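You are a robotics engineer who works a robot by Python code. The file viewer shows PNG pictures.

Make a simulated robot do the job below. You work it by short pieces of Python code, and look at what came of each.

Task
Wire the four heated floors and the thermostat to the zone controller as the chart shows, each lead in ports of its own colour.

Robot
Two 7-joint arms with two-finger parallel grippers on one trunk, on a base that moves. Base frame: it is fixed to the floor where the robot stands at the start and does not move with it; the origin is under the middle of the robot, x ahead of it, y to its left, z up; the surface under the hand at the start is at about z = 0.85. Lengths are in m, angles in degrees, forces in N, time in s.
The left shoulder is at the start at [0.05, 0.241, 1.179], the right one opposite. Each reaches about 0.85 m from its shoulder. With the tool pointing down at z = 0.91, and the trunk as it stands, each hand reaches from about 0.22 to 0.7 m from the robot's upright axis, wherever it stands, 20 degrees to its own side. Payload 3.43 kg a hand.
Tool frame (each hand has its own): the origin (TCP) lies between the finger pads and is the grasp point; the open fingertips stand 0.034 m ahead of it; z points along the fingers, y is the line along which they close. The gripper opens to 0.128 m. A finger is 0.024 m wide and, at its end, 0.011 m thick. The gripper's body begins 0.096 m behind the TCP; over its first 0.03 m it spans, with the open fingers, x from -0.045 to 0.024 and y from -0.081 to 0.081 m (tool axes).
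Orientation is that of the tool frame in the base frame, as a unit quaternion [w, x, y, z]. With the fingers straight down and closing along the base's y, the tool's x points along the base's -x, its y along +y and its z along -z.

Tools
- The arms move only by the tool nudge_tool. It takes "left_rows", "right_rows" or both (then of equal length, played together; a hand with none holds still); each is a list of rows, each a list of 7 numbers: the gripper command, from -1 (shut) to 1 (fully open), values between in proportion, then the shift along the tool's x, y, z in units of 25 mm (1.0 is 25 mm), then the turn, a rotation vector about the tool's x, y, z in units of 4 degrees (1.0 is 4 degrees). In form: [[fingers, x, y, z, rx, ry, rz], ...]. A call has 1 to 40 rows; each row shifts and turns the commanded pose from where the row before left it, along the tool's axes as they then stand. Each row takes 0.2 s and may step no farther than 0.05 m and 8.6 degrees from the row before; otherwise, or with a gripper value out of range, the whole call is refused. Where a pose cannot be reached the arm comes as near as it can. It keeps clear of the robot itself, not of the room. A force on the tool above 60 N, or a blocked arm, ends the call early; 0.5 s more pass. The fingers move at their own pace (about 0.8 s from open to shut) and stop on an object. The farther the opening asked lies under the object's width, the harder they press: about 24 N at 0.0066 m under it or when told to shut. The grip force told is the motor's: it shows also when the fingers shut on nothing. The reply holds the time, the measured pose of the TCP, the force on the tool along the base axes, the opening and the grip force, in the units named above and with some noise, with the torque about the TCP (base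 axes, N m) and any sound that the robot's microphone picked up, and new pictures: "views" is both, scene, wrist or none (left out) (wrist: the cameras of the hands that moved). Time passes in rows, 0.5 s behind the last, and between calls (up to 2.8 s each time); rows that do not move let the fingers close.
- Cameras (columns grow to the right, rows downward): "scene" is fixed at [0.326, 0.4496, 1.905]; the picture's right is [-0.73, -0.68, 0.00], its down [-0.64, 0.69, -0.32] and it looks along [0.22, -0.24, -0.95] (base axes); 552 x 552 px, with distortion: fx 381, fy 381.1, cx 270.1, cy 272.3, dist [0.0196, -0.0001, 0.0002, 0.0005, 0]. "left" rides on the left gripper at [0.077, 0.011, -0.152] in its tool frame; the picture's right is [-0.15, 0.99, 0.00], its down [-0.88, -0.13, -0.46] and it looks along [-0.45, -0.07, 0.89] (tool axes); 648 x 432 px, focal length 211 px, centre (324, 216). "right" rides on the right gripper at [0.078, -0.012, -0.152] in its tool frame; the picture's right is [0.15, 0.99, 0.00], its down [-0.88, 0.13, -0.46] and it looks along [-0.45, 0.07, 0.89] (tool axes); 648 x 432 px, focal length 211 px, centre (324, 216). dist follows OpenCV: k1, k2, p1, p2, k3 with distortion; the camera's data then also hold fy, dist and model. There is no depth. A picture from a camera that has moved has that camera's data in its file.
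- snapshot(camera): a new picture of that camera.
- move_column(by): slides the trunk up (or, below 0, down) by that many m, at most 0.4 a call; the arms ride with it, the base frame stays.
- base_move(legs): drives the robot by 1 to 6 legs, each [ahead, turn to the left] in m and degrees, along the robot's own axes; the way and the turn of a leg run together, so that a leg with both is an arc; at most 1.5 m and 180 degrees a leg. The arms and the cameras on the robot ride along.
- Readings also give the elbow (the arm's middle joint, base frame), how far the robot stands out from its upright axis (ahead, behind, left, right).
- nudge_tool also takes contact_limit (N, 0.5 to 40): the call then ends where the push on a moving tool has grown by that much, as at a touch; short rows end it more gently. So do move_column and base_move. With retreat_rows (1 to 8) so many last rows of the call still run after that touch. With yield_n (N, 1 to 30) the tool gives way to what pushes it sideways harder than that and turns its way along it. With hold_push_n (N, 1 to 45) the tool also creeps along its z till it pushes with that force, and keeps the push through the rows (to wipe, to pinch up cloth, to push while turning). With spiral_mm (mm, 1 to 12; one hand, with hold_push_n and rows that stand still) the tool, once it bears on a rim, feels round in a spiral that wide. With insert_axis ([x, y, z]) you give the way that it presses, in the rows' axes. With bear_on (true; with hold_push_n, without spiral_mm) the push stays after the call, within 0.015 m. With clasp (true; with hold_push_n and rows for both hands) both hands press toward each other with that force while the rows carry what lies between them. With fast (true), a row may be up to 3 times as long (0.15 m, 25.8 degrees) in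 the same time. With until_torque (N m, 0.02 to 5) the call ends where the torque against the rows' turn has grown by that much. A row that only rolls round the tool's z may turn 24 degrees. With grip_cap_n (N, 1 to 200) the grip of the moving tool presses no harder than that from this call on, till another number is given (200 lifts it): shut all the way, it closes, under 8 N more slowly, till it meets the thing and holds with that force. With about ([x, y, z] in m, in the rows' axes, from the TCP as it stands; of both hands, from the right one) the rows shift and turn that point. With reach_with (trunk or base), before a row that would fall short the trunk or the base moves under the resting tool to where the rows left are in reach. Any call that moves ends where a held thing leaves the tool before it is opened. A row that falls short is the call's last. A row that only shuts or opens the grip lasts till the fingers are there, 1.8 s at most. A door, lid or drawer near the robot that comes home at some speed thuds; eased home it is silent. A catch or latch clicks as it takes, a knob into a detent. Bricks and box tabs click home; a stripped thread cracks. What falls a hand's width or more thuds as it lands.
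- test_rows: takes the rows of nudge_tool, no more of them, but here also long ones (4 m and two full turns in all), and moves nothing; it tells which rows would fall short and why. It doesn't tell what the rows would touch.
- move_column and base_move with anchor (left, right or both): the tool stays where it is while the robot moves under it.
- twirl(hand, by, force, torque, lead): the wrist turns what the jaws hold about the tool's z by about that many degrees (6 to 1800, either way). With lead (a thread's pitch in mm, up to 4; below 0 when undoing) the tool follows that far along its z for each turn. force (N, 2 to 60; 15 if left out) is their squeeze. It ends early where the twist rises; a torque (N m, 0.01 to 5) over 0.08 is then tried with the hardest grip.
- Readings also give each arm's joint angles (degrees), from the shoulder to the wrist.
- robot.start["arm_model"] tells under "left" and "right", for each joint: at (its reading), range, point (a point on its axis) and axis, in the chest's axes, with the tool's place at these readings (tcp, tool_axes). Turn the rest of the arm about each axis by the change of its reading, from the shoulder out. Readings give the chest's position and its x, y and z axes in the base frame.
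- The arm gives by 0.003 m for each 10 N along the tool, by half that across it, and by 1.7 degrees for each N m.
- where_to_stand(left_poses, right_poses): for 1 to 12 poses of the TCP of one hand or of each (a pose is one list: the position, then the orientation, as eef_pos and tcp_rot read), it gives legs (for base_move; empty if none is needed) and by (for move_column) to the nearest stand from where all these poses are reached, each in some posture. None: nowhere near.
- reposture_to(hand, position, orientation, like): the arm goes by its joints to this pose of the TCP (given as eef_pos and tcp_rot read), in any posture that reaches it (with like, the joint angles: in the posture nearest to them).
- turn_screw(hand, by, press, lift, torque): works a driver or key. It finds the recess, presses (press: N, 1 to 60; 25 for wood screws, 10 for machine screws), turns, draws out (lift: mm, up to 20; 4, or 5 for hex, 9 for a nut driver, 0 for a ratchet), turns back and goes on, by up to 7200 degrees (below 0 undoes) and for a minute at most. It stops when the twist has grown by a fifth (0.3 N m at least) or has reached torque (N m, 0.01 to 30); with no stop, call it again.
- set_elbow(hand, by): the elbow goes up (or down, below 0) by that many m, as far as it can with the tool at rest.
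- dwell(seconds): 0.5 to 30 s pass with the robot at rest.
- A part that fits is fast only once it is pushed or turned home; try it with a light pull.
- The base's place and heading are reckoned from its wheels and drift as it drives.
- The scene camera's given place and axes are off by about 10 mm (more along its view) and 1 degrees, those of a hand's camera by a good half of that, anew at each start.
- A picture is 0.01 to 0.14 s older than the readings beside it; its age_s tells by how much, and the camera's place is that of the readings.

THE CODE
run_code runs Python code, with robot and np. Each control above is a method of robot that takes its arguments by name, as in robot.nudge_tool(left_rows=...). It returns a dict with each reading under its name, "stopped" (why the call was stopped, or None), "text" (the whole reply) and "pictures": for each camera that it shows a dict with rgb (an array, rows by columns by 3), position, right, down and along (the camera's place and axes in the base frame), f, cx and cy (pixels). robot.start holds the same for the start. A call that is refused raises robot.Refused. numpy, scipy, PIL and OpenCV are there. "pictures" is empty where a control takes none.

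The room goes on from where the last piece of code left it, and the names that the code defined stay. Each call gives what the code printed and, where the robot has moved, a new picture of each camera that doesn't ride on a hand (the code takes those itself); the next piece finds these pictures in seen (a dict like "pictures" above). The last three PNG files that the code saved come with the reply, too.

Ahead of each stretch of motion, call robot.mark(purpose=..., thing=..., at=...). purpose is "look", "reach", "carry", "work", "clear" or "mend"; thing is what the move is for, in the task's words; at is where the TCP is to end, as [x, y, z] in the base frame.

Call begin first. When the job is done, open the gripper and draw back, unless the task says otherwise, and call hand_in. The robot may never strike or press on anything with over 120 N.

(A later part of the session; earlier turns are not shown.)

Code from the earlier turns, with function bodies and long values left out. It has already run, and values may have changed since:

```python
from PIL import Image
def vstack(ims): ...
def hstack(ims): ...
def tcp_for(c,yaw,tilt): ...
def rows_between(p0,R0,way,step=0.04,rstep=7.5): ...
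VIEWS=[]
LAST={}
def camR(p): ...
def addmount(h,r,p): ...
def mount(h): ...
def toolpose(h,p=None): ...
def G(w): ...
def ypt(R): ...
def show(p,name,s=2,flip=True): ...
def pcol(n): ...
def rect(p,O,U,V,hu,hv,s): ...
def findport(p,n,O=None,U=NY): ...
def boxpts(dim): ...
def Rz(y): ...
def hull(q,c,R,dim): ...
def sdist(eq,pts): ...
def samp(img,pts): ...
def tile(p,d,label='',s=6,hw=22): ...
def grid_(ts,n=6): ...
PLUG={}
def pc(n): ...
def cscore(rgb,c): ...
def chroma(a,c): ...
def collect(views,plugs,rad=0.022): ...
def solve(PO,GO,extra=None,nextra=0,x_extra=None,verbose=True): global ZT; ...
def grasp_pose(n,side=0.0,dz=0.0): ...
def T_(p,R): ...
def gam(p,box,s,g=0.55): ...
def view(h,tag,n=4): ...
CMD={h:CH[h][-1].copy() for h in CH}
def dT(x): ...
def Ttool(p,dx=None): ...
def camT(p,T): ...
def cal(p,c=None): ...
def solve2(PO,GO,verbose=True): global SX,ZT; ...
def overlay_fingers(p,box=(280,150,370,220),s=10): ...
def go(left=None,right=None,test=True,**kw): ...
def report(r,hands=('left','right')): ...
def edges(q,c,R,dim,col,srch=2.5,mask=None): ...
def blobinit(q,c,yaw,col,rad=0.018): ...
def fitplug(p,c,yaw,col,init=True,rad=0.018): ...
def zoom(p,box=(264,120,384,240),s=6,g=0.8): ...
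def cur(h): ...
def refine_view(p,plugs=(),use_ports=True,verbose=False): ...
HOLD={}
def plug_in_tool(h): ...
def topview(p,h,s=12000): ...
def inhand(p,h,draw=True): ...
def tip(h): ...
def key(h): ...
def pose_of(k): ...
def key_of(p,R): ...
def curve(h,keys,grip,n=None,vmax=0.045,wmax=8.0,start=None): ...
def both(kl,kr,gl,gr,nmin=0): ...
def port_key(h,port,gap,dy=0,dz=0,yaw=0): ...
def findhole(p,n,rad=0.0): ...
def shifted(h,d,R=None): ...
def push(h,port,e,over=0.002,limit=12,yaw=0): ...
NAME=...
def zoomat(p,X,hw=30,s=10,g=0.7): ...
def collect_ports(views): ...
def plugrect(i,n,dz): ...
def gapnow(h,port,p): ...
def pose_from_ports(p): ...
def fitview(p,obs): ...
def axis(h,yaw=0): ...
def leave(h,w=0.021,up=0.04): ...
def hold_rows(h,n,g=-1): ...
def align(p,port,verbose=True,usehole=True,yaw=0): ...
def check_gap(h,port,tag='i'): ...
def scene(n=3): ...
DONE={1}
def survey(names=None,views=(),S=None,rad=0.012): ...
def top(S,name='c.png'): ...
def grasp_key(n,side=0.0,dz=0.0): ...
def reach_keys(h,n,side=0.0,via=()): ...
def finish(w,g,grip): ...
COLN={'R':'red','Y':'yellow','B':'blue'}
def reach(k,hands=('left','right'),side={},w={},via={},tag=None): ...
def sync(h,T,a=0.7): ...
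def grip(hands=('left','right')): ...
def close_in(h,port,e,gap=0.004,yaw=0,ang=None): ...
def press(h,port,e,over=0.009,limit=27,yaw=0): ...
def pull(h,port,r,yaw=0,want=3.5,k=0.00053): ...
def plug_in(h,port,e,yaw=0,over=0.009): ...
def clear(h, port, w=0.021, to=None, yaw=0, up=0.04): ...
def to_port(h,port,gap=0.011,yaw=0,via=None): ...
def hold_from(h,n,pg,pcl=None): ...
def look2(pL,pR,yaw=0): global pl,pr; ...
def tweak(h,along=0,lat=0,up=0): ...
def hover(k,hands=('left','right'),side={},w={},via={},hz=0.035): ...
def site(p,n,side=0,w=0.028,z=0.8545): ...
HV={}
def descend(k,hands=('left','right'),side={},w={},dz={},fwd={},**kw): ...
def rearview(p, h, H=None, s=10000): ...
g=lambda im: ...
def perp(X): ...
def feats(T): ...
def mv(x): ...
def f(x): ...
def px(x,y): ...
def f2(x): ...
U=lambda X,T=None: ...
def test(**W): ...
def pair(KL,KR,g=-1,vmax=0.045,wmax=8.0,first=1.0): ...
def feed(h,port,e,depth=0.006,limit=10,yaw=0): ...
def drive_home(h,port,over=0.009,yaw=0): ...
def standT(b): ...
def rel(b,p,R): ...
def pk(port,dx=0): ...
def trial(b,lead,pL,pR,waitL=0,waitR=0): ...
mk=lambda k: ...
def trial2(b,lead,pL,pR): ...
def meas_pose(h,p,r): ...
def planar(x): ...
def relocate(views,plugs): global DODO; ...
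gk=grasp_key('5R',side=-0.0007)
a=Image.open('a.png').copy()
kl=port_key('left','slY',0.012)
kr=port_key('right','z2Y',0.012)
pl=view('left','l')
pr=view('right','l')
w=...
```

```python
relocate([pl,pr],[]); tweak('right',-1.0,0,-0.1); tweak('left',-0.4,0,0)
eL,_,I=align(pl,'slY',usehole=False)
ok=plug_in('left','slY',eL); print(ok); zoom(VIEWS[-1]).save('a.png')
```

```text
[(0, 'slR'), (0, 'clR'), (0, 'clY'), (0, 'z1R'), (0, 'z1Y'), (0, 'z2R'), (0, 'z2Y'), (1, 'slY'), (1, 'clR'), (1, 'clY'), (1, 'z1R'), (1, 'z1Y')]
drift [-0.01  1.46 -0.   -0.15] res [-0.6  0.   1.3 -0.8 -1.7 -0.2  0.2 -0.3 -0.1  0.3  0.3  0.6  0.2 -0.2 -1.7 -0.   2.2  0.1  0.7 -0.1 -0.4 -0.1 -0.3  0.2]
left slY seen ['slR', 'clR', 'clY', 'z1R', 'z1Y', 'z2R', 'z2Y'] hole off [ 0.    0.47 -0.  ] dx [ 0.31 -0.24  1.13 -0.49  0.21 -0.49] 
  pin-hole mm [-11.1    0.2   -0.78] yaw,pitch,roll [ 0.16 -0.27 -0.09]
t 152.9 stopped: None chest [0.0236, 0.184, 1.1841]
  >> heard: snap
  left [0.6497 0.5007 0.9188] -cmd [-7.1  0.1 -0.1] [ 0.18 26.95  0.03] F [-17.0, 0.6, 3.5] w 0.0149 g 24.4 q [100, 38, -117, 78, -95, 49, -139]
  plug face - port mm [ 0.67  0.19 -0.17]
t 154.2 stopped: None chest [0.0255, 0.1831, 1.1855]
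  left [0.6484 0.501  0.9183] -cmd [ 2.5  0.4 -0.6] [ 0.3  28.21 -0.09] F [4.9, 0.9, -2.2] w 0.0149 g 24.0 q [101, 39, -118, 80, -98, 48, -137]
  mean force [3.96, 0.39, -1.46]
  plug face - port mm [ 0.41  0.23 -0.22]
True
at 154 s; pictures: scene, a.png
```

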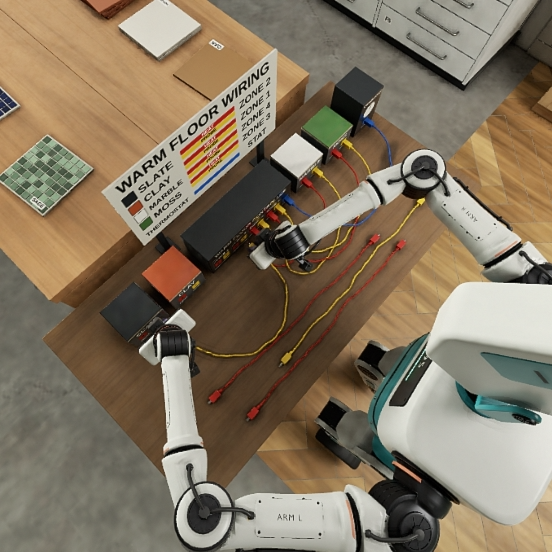

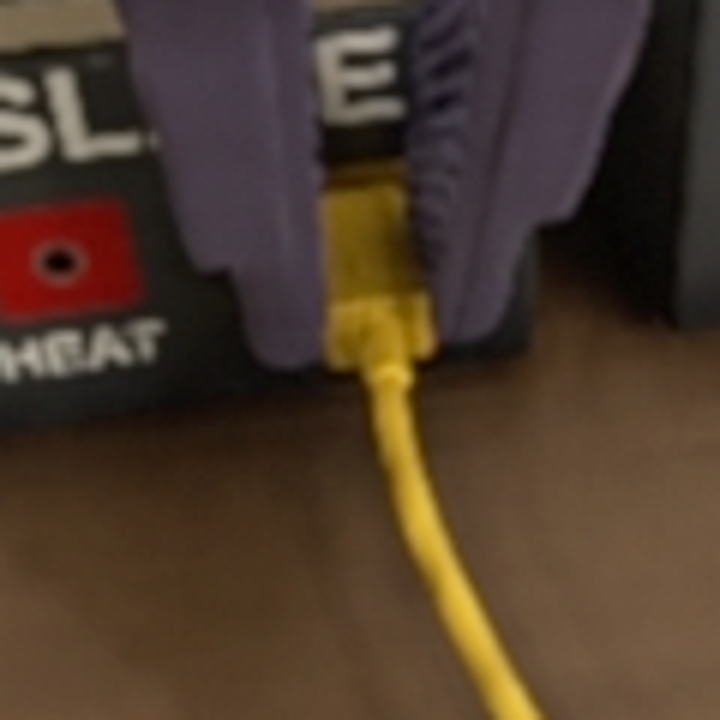

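```python
clear('left','slY',to=[-0.05,0.005,0.02,14])
def seat(h,port,maxerr=0.0013):
    p=view(h,'p'); e,_,I=align(p,port,usehole=(h=='right'))
    if np.abs(e[1:]).max()>maxerr:
        robot.mark(purpose='carry',thing=f"{COLN[HOLD[h]['col']]} plug to {NAME[port]}",at=(CMD[h][:3,3]-e-[0.007,0,0]).round(3).tolist())
        pp,R=cur(h); go(**{h:[(pp+[max(-e[0]-0.0075,0),-e[1],-e[2]],R,-1,2)]}); p=view(h,'q'); e,_,I=align(p,port,usehole=False)
    ok=plug_in(h,port,e); print('held:',ok); hstack([I,zoom(VIEWS[-1])]).save('a.png'); return ok
ok=seat('right','z2Y')
DONE.add(5); pl=view('left','w'); fitview(pl,pose_from_ports(pl)); S,o=survey(None,[pl]); top(S)
```

```text
t 155.8 stopped: None chest [0.025, 0.1842, 1.1838]
  left [0.5793 0.5012 0.9753] -cmd [ 0.4 -0.6  1. ] [14.13 28.53 -0.08] F [-0.3, -0.4, 0.6] w 0.0279 g 0.1 q [112, 46, -120, 101, -105, 61, -111]
right z2Y seen ['clR', 'clY', 'z1R', 'z1Y'] hole off [0.   0.09 0.05] dx [ 0.39 -0.35 -0.17 -0.56  0.06  0.17] 
  pin-hole mm [-14.09   1.07  -1.68] yaw,pitch,roll [-0.01 -0.08  0.06]
t 156.6 stopped: None chest [0.0249, 0.1841, 1.1838]
  right [0.629  0.1706 0.9197] -cmd [-0.8 -1.  -2. ] [ 0.   27.84  0.12] F [0.8, 0.0, 0.9] w 0.0153 g 23.5 q [95, 17, -107, 84, -112, 68, -101]
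right z2Y seen ['clR', 'clY', 'z1R', 'z1Y'] hole off [ 0.    0.11 -0.12] dx [ 0.39  0.2  -0.2  -0.34  0.06 -0.5 ] 
  pin-hole mm [-6.9  -0.36 -0.54] yaw,pitch,roll [ 0.03 -0.07  0.13]
t 158.6 stopped: None chest [0.0229, 0.1839, 1.1843]
  >> heard: snap
  right [0.6495 0.1729 0.9214] -cmd [-9.5  0.9 -0.8] [-0.05 26.84 -0.15] F [-17.4, -3.3, 4.9] w 0.0153 g 24.6 q [94, 15, -106, 76, -109, 67, -107]
  plug face - port mm [0.46 0.26 0.22]
t 159.9 stopped: None chest [0.0246, 0.1843, 1.1832]
  right [0.6499 0.1716 0.9201] -cmd [ 1.9 -0.4 -2.1] [ 0.08 28.14  0.22] F [4.1, 1.2, -0.2] w 0.0153 g 23.6 q [94, 16, -106, 78, -111, 66, -105]
  mean force [3.62, 1.0, -0.09]
  plug face - port mm [ 0.68  0.3  -0.21]
held: True
6L | scene [-1.  -7.4] 4deg rms 0.86 cov 0.70 | left -
6R | scene [0.4 1.4] -1deg rms 0.34 cov 0.69 | left -
7L | scene [0.3 0.8] -0deg rms 0.20 cov 0.67 | left -
7R | scene [-2.1  7.6] 5deg rms 0.92 cov 0.62 | left -
8L | scene [-0.  -0.2] 0deg rms 0.29 cov 0.70 | left -
8R | scene [0.6 0. ] 0deg rms 0.28 cov 0.65 | left -
at 160 s; pictures: scene, a.png, c.png
```

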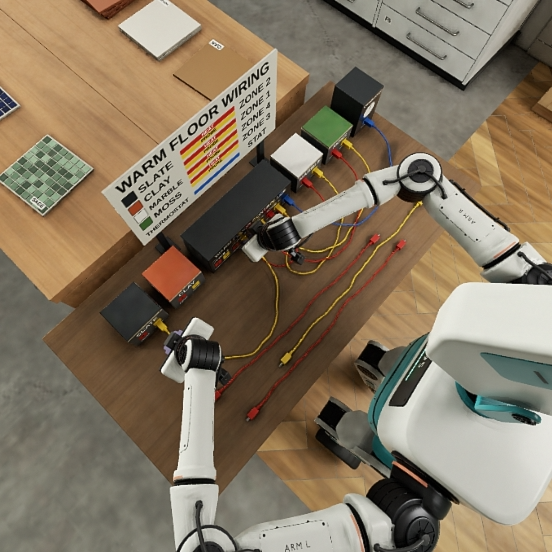

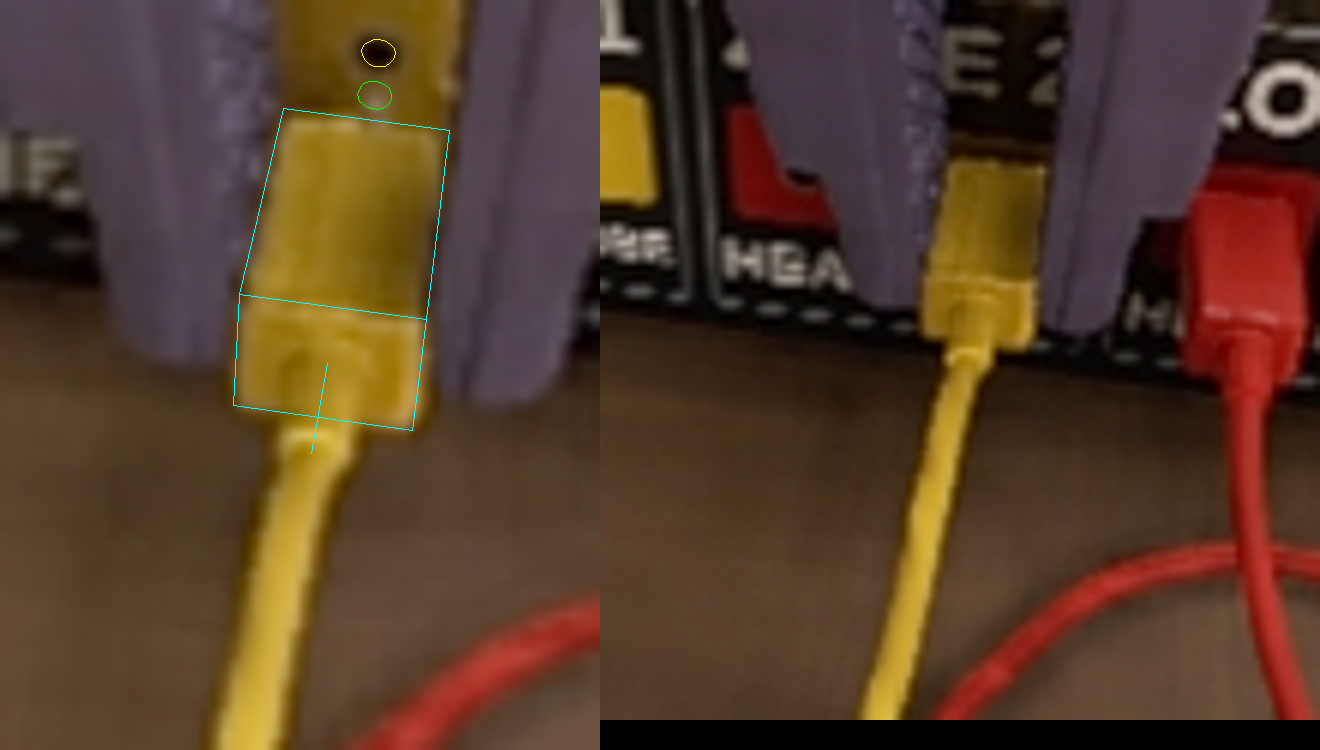

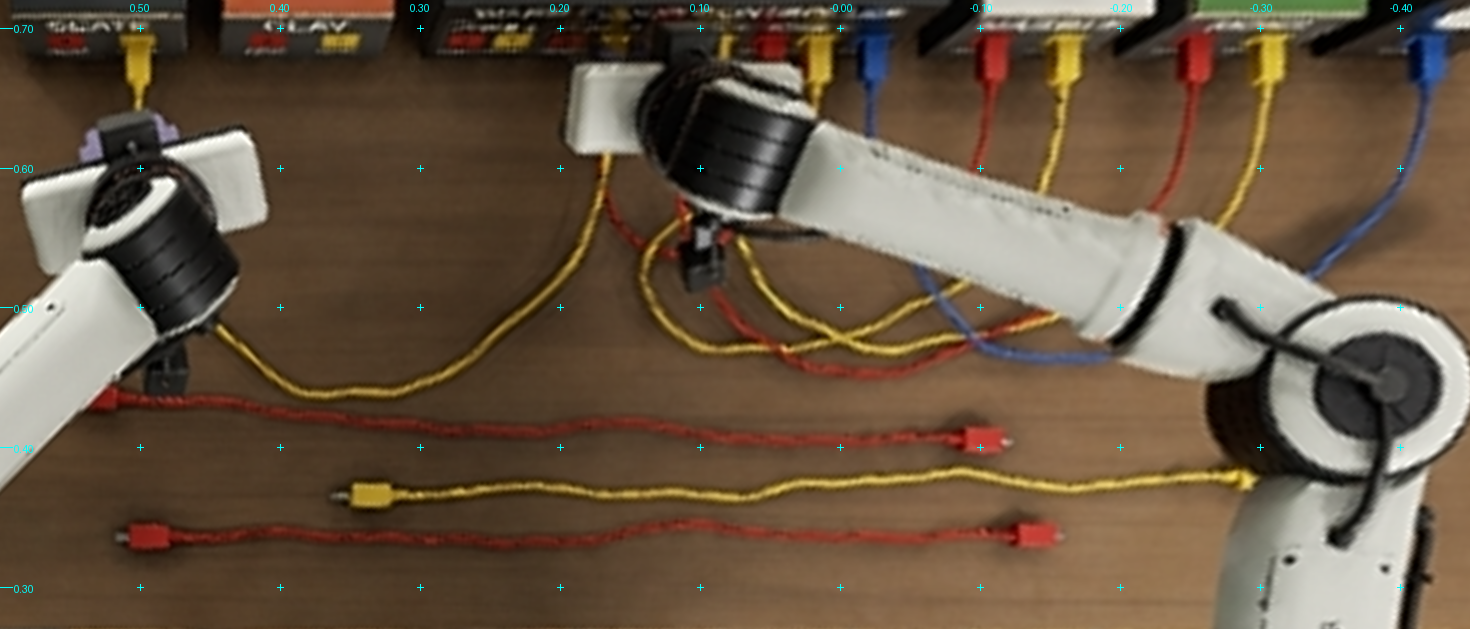

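```python
clear('right','z2Y',to=[-0.05,-0.04,0.025,-14])
hover(6,via={'left':[[0.51,0.515,0.955,52]],'right':[[0.49,0.0,0.96,-54]]},w={'right':0.023})
```

```text
t 161.6 stopped: None chest [0.0257, 0.1834, 1.1801]
  right [0.5795 0.136  0.9806] -cmd [-1.2  0.1 -2. ] [-13.99  28.    -0.05] F [-0.6, 0.3, 0.0] w 0.0282 g 0.1 q [104, 22, -106, 97, -107, 80, -83]
t 165.4 stopped: None chest [0.0258, 0.1839, 1.1851]
  left [0.4354 0.5138 0.9215] -cmd [ 0.1  0.1 -0.2] [86.57 27.9   0.39] F [-0.3, -0.3, 0.4] w 0.0279 g 0.0 q [108, 38, -123, 110, -97, 90, -29]
  right [ 0.4061 -0.0838  0.9208] -cmd [-0.5 -1.  -0.9] [-92.28  28.01   0.03] F [0.6, -0.2, 0.2] w 0.0234 g 0.0 q [104, 48, -118, 122, -96, 98, -10]
6L | scene - | left [ 0.7 -0.5] -2deg rms 0.62 cov 0.76
6R | scene - | right [-0.8  1. ] -1deg rms 0.29 cov 0.76
at 165 s; pictures: scene, a.png
```

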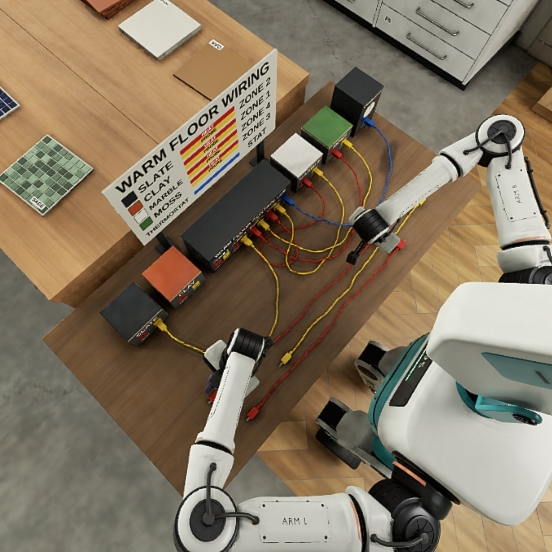

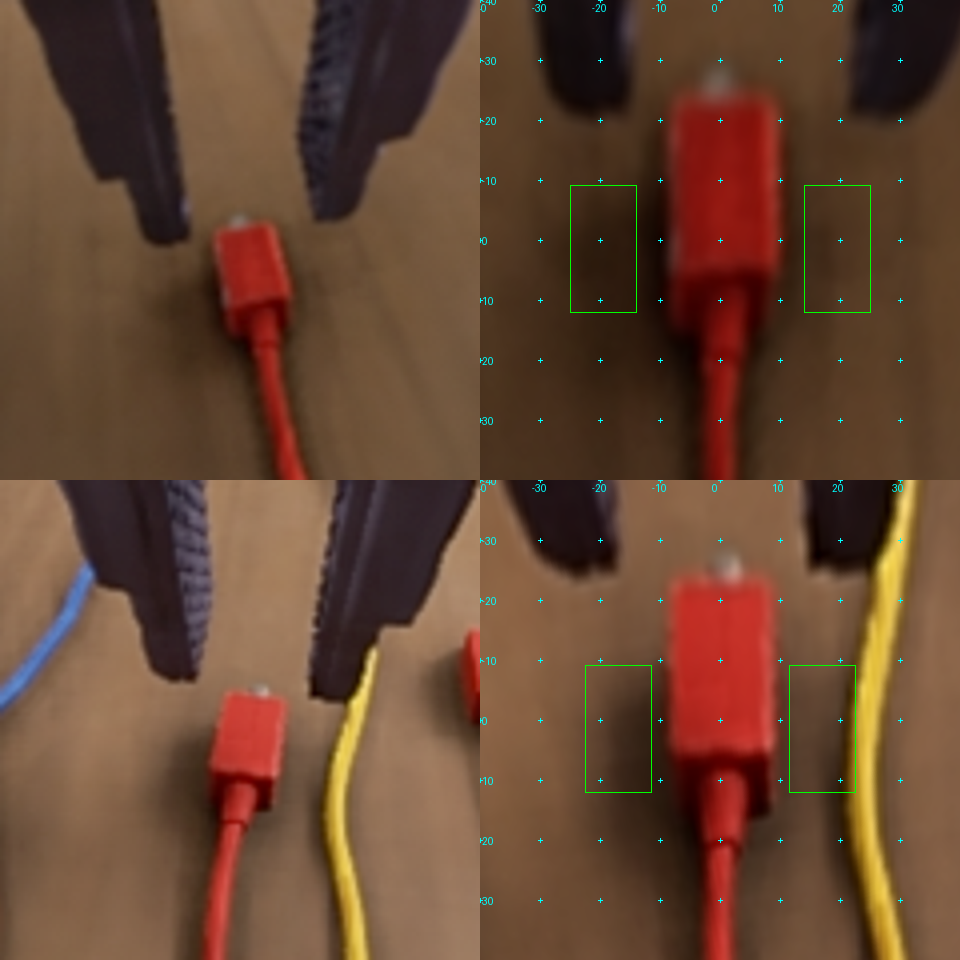

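```python
PLUG['6L']['xy']+=[0.0006,0]; PLUG['6R']['xy']+=[-0.0006,0.0008]
def down_grip(k,**kw):
    descend(k,contact_limit=7,**kw); a=Image.open('a.png').copy()
    if not LAST['r']['stopped']:
        grip(); vstack([a,Image.open('a.png')]).save('a.png')
down_grip(6,w={'right':0.0232},side={'right':0.0012})
```

```text
t 167.2 stopped: None chest [0.0255, 0.1842, 1.1852]
  left [0.4342 0.514  0.8857] -cmd [-1.6  0.3 -1.1] [86.51 28.3   0.02] F [-0.4, -0.1, -0.5] w 0.0279 g 0.1 q [104, 37, -125, 109, -101, 87, -27]
  right [ 0.4074 -0.0816  0.8889] -cmd [0.2 0.5 2.2] [-92.7   28.07   0.01] F [0.8, -2.1, 4.1] w 0.0234 g 0.0 q [100, 46, -119, 120, -100, 95, -8]
left 6L seen-model (array([ 0.3, -0.9,  0. ]), 0.82, 0.69) in tool [-2.98 -0.97 32.4 ] tilt 28.3
right 6R seen-model (array([0.3, 0. , 0. ]), 0.33, 0.69) in tool [-1.68 -1.22 34.91] tilt 28.07
t 168.0 stopped: None chest [0.0255, 0.1842, 1.1851]
  left [0.4351 0.5144 0.8868] -cmd [-0.7  0.7  0.1] [86.56 28.32  0.05] F [-0.2, 0.5, -0.3] w 0.0148 g 25.1 q [104, 37, -125, 109, -101, 87, -27]
  right [ 0.4069 -0.0808  0.8877] -cmd [-0.3  1.3  0.9] [-92.67  28.19  -0.14] F [-1.3, 0.6, 3.4] w 0.0152 g 24.0 q [100, 46, -119, 120, -100, 95, -8]
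at 168 s; pictures: scene, a.png
```

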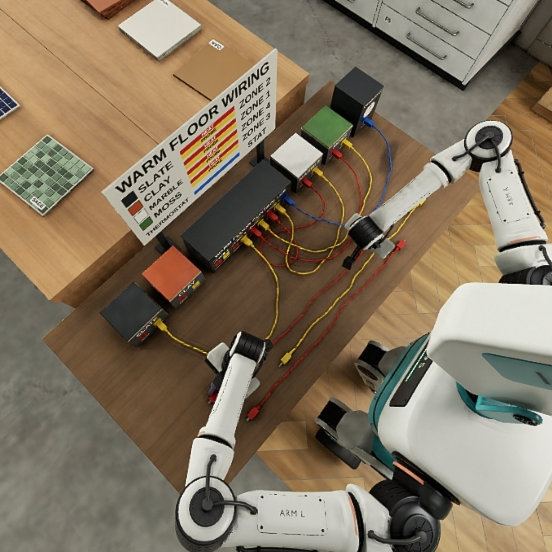

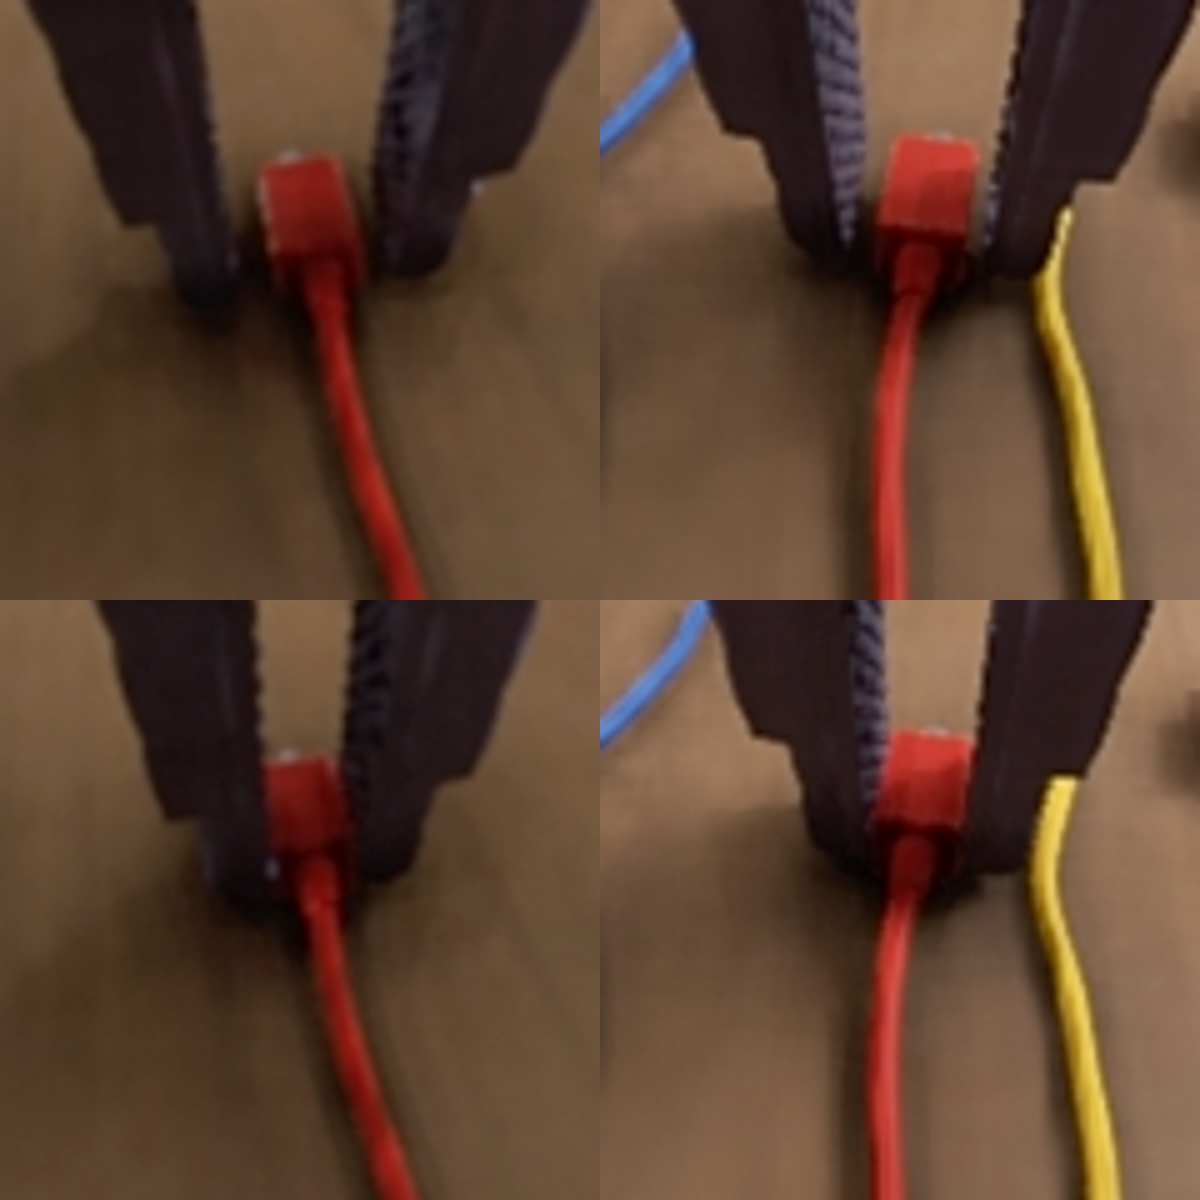

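```python
kl=port_key('left','slR',0.011); kr=port_key('right','z2R',0.012)
robot.mark(purpose='carry',thing='red lead to SLATE HEAT and ZONE 2 HEAT',at=pose_of(kl)[0].round(3).tolist())
w=pair([[0.437,0.523,0.867,85],[0.455,0.515,0.89,76],[0.54,0.53,0.915,46],[0.605,0.548,0.915,14],kl+[-0.012,0,0.01,2,0],kl],
       [[0.407,-0.086,0.869,-91],[0.422,-0.025,0.90,-78],[0.515,0.075,0.94,-47],[0.595,0.178,0.945,-14],kr+[-0.016,0.0,0.022,-2,0],kr])
go(**w)
eL,eR=look2('slR','z2R')
```

```text
rows 16 plug spacing [0.627 0.62  0.606 0.576 0.542 0.517 0.497 0.477 0.458 0.436 0.415 0.395 0.377 0.362 0.349 0.346 0.346]
t 171.7 stopped: None chest [0.0256, 0.184, 1.1851]
  left [0.6268 0.55   0.9203] -cmd [-0.1  0.7  1.5] [-0.09 28.48 -0.19] F [0.5, 0.1, 0.0] w 0.0148 g 23.8 q [102, 47, -119, 84, -97, 47, -142]
  right [0.6269 0.2035 0.9174] -cmd [ 0.5  0.2 -2.9] [-0.09 28.25  0.02] F [0.0, -0.2, -0.9] w 0.0152 g 23.6 q [95, 11, -109, 80, -111, 67, -99]
left slR seen ['clR', 'clY', 'z1R', 'z1Y', 'z2R'] hole off [0.   1.48 0.07] dx [ 0.72 -0.85  0.08 -0.04  0.16 -0.77] 
  pin-hole mm [-11.33  -0.25   1.2 ] yaw,pitch,roll [-0.05 -0.17 -0.21]
right z2R seen ['clR', 'clY', 'z1R'] hole off [ 0.    0.04 -0.13] dx [-0.23 -0.49  0.02  0.23 -0.05 -0.12] 
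  pin-hole mm [-10.82  -0.31  -2.71] yaw,pitch,roll [-0.09 -0.18  0.  ]
at 172 s; pictures: scene, a.png, b.png, c.png
```

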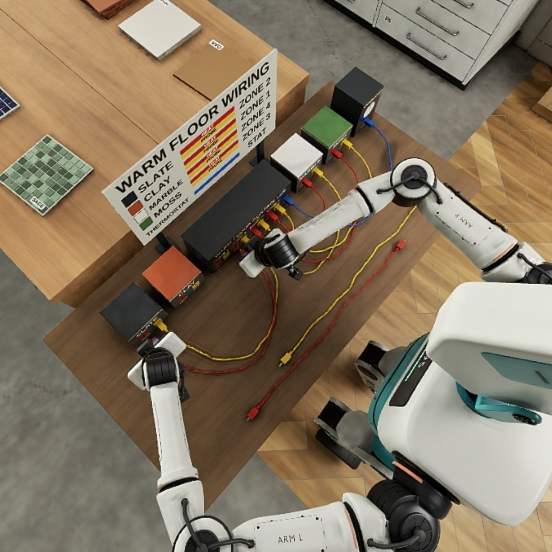

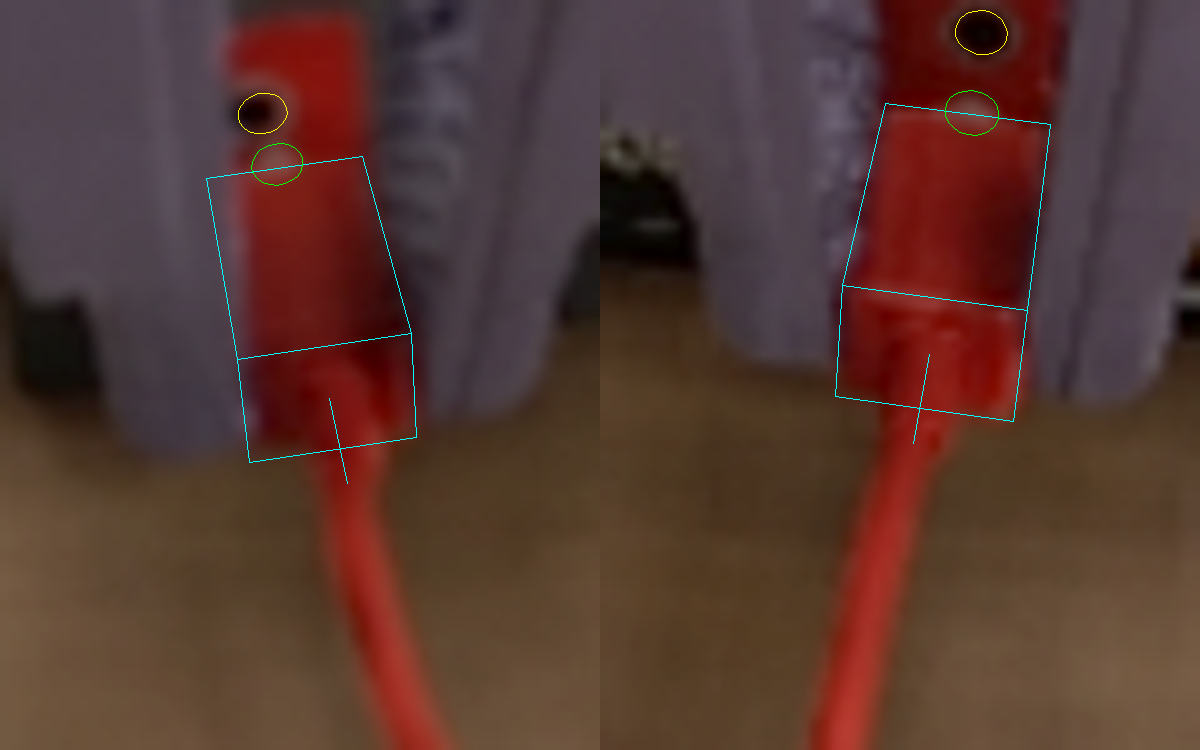

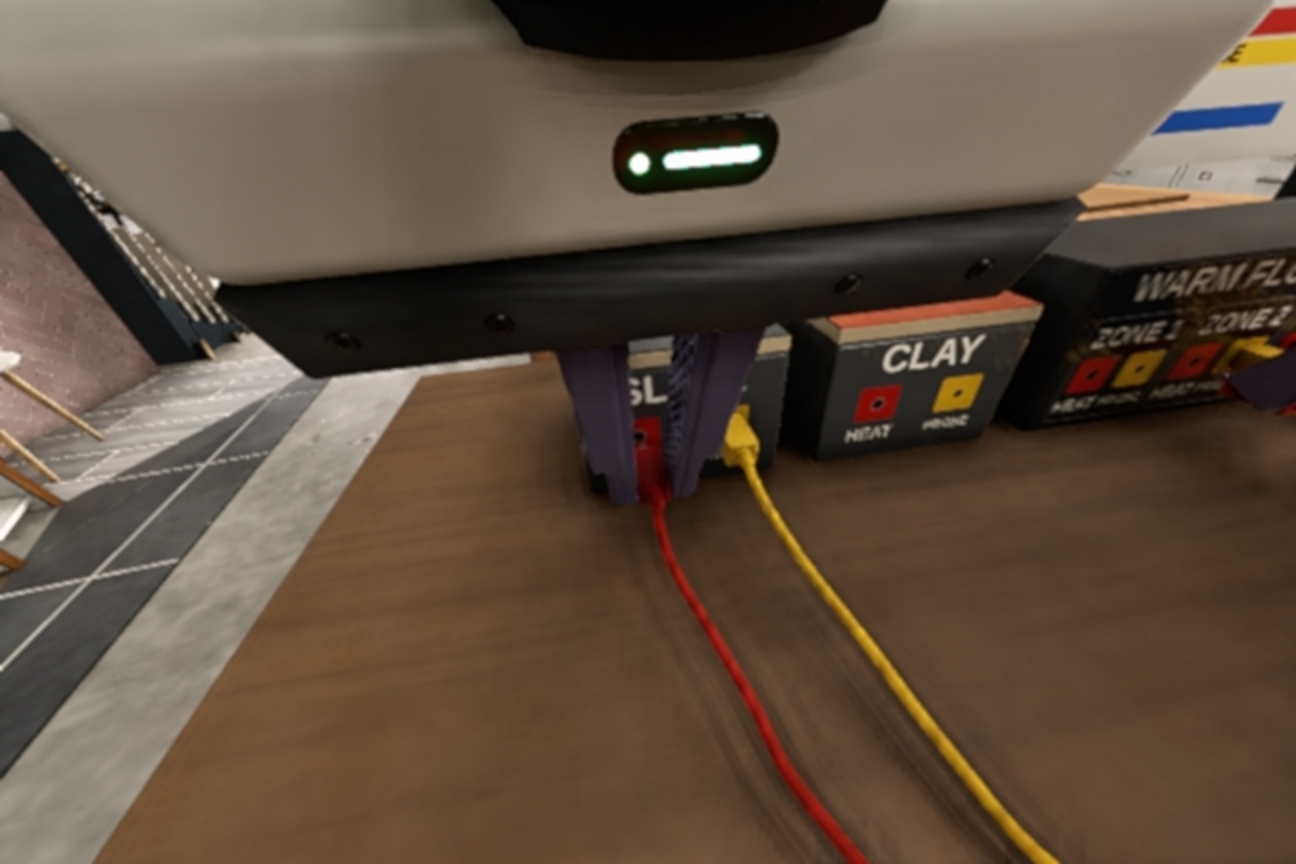

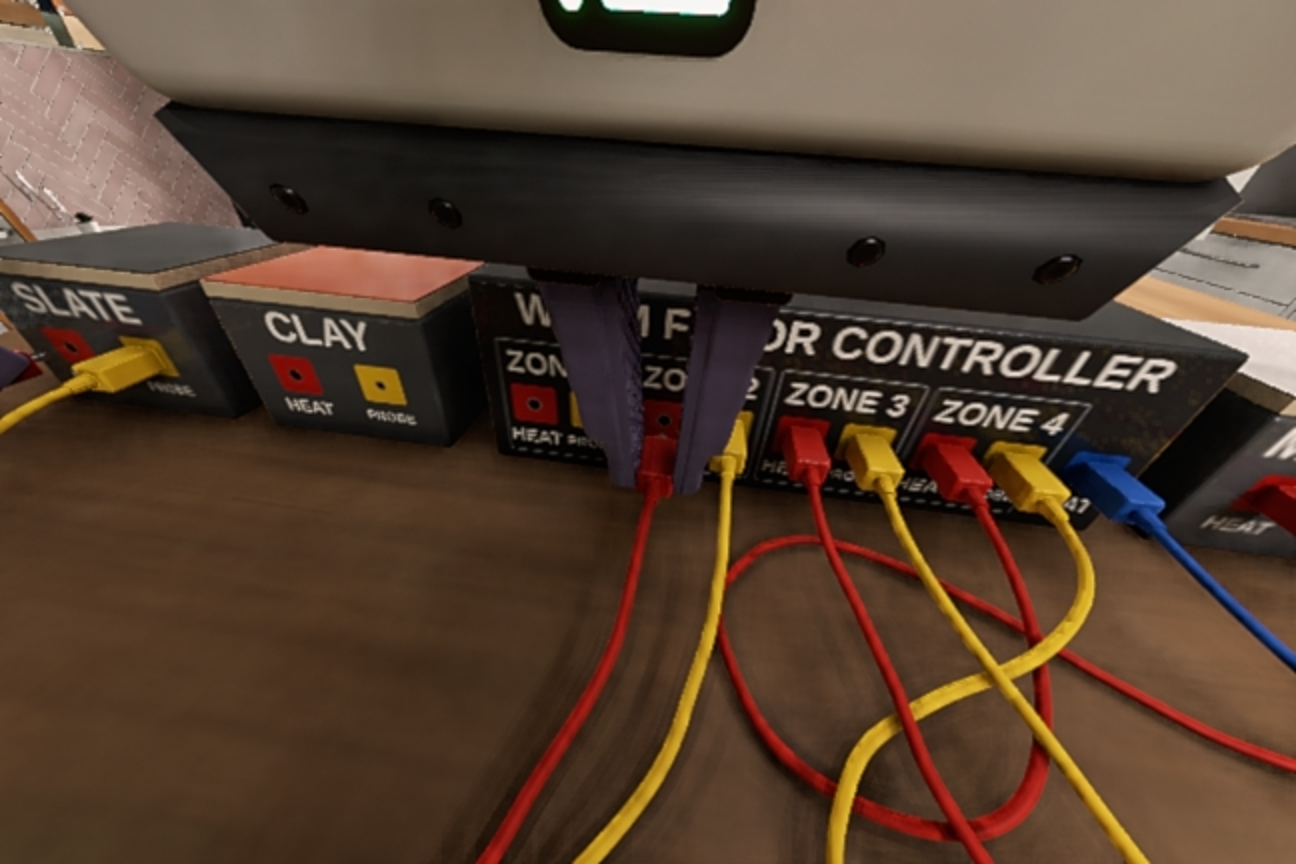

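```python
eL,eR=look2('slR','z2R')
```

```text
left slR seen ['clR', 'clY', 'z1R', 'z1Y', 'z2R'] hole off [0.   1.47 0.04] dx [ 0.72 -0.85  0.08 -0.    0.16 -0.78] 
  pin-hole mm [-11.34  -0.25   1.2 ] yaw,pitch,roll [-0.05 -0.17 -0.21]
right z2R seen ['clR', 'clY', 'z1R'] hole off [ 0.    0.04 -0.13] dx [-0.23 -0.5   0.01  0.21 -0.05 -0.1 ] 
  pin-hole mm [-10.83  -0.31  -2.7 ] yaw,pitch,roll [-0.09 -0.18  0.01]
at 172 s; pictures: a.png, b.png, c.png
```

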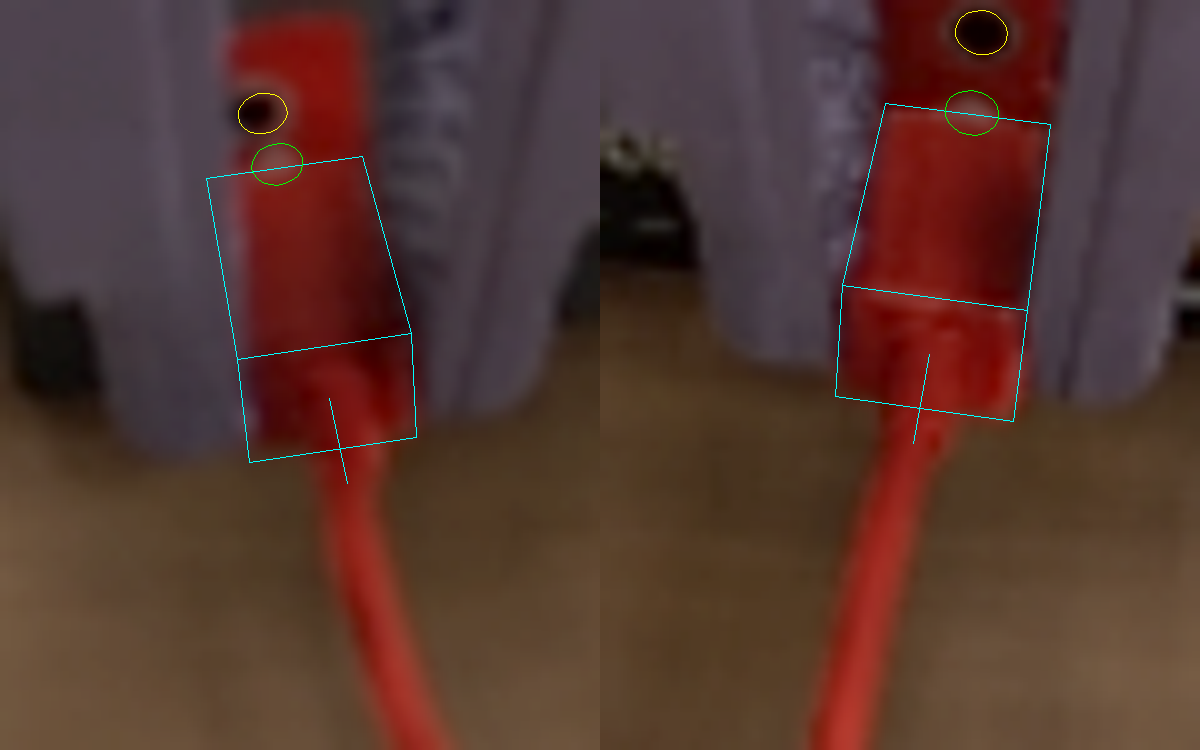

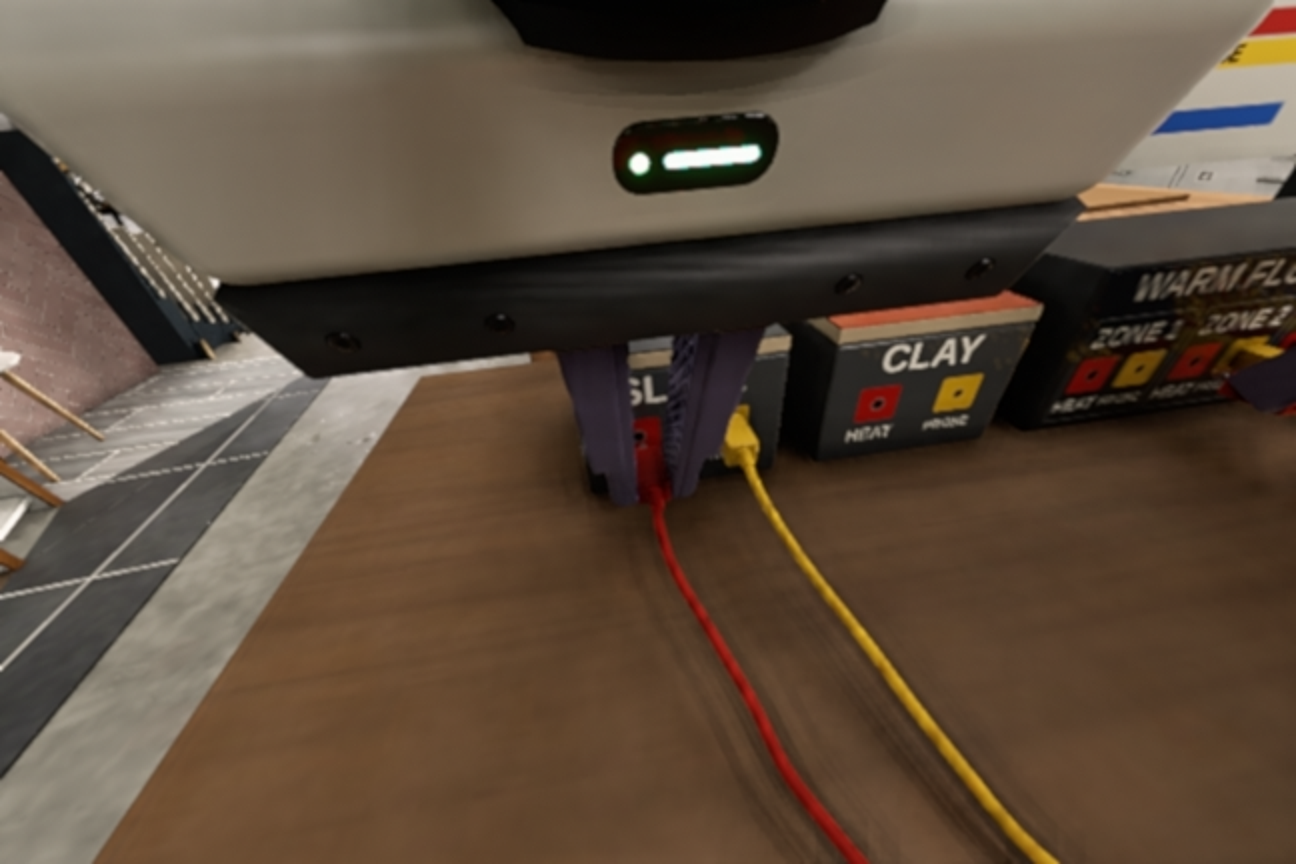

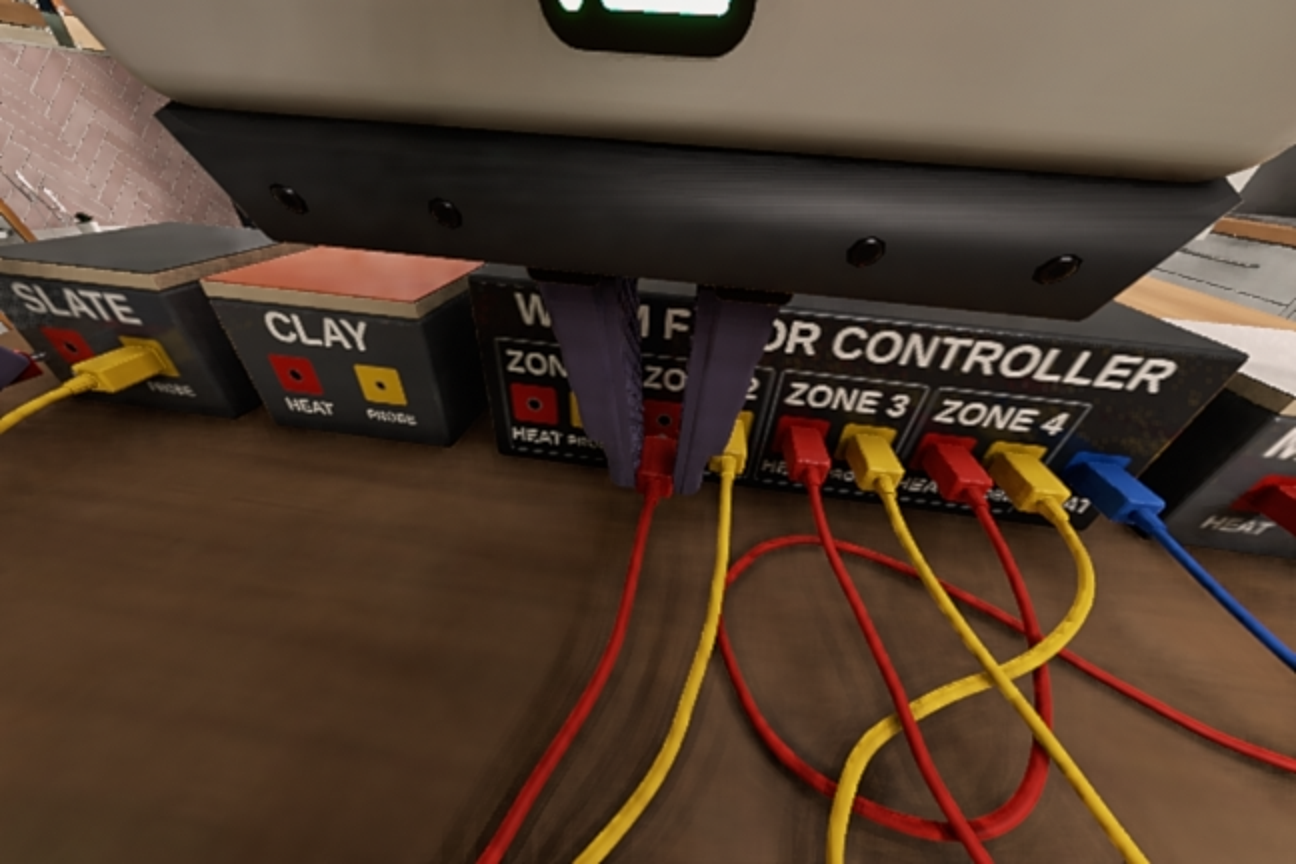

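```python
e=np.array([-0.01134,-0.0010,0.0012])
ok=plug_in('left','slR',e); print('held',ok)
zoom(VIEWS[-1]).save('a.png')
```

```text
t 173.7 stopped: None chest [0.0224, 0.1832, 1.1856]
  >> heard: snap
  left [0.6482 0.5509 0.9199] -cmd [-8.4  0.6  2.2] [ 0.03 27.11 -0.22] F [-19.4, -0.4, 3.0] w 0.0148 g 24.0 q [100, 43, -117, 76, -92, 48, -149]
  plug face - port mm [-0.1   0.81 -0.11]
t 175.0 stopped: None chest [0.0248, 0.184, 1.1862]
  left [0.6472 0.5512 0.9186] -cmd [2.8 0.9 1. ] [ 0.13 28.62 -0.23] F [4.5, 0.4, -1.1] w 0.0148 g 23.6 q [100, 44, -118, 78, -94, 46, -146]
  mean force [4.68, 0.88, -1.2]
  plug face - port mm [-0.45  0.85 -0.39]
held True
at 175 s; pictures: scene, a.png
```

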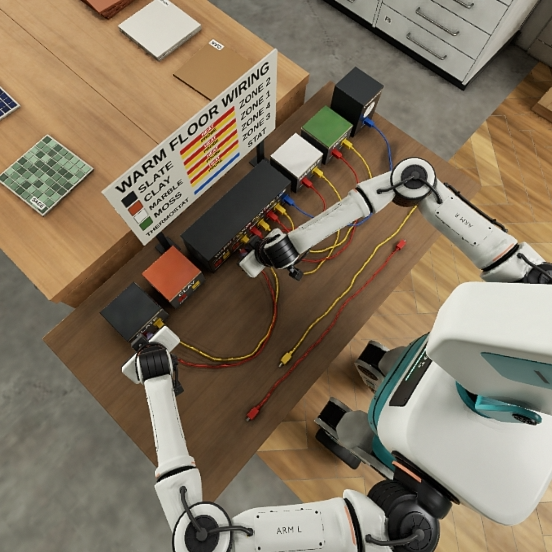

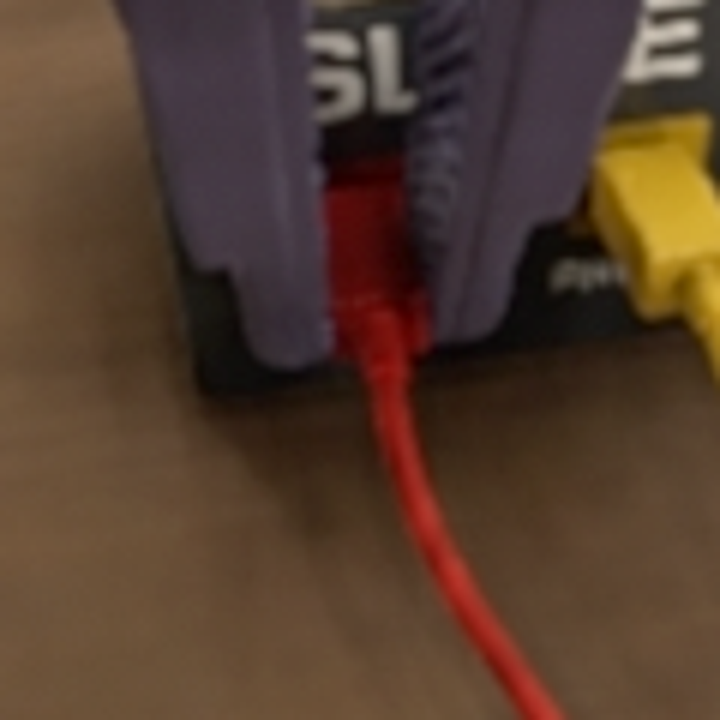

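```python
clear('left','slR',to=[-0.05,-0.03,0.02,14])
ok=seat('right','z2R')
```

```text
t 176.6 stopped: None chest [0.0258, 0.1838, 1.1845]
  left [0.5779 0.5174 0.9736] -cmd [0.3 0.9 0.7] [14.14 28.18 -0.13] F [-0.6, 0.0, -0.7] w 0.0278 g 0.0 q [112, 48, -121, 100, -104, 61, -114]
right z2R seen ['clR', 'clY', 'z1R'] hole off [ 0.    0.01 -0.18] dx [-0.59 -0.74  0.05  0.33 -0.12  0.06] 
  pin-hole mm [-11.56  -0.46  -1.9 ] yaw,pitch,roll [-0.16 -0.23 -0.01]
t 177.4 stopped: None chest [0.0258, 0.1836, 1.1845]
  right [0.6318 0.2044 0.9202] -cmd [ 1.4  0.7 -2.1] [-0.13 28.3   0.08] F [0.7, -0.8, 0.1] w 0.0152 g 23.6 q [95, 11, -108, 78, -110, 67, -100]
right z2R seen ['clR', 'clY', 'z1R'] hole off [ 0.    0.49 -0.36] dx [ 1.02 -1.19  0.26  0.04  0.21 -0.74] 
  pin-hole mm [-6.89 -0.09 -0.74] yaw,pitch,roll [-0.1  -0.21  0.06]
t 179.2 stopped: None chest [0.0241, 0.1842, 1.1842]
  >> heard: snap
  right [0.649  0.2043 0.9222] -cmd [-6.6  0.5 -0.8] [-0.19 27.19 -0.29] F [-14.4, -3.9, 1.4] w 0.0152 g 24.0 q [94, 9, -108, 72, -107, 66, -105]
  plug face - port mm [0.32 0.1  0.38]
t 180.5 stopped: None chest [0.026, 0.1835, 1.1849]
  right [0.6479 0.2038 0.9207] -cmd [ 1.8  0.  -2.3] [-0.19 28.34 -0.02] F [3.1, 0.1, -2.6] w 0.0152 g 23.6 q [95, 10, -108, 74, -109, 66, -103]
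  mean force [2.86, 0.5, -2.52]
  plug face - port mm [0.31 0.1  0.12]
held: True
at 181 s; pictures: scene, a.png
```

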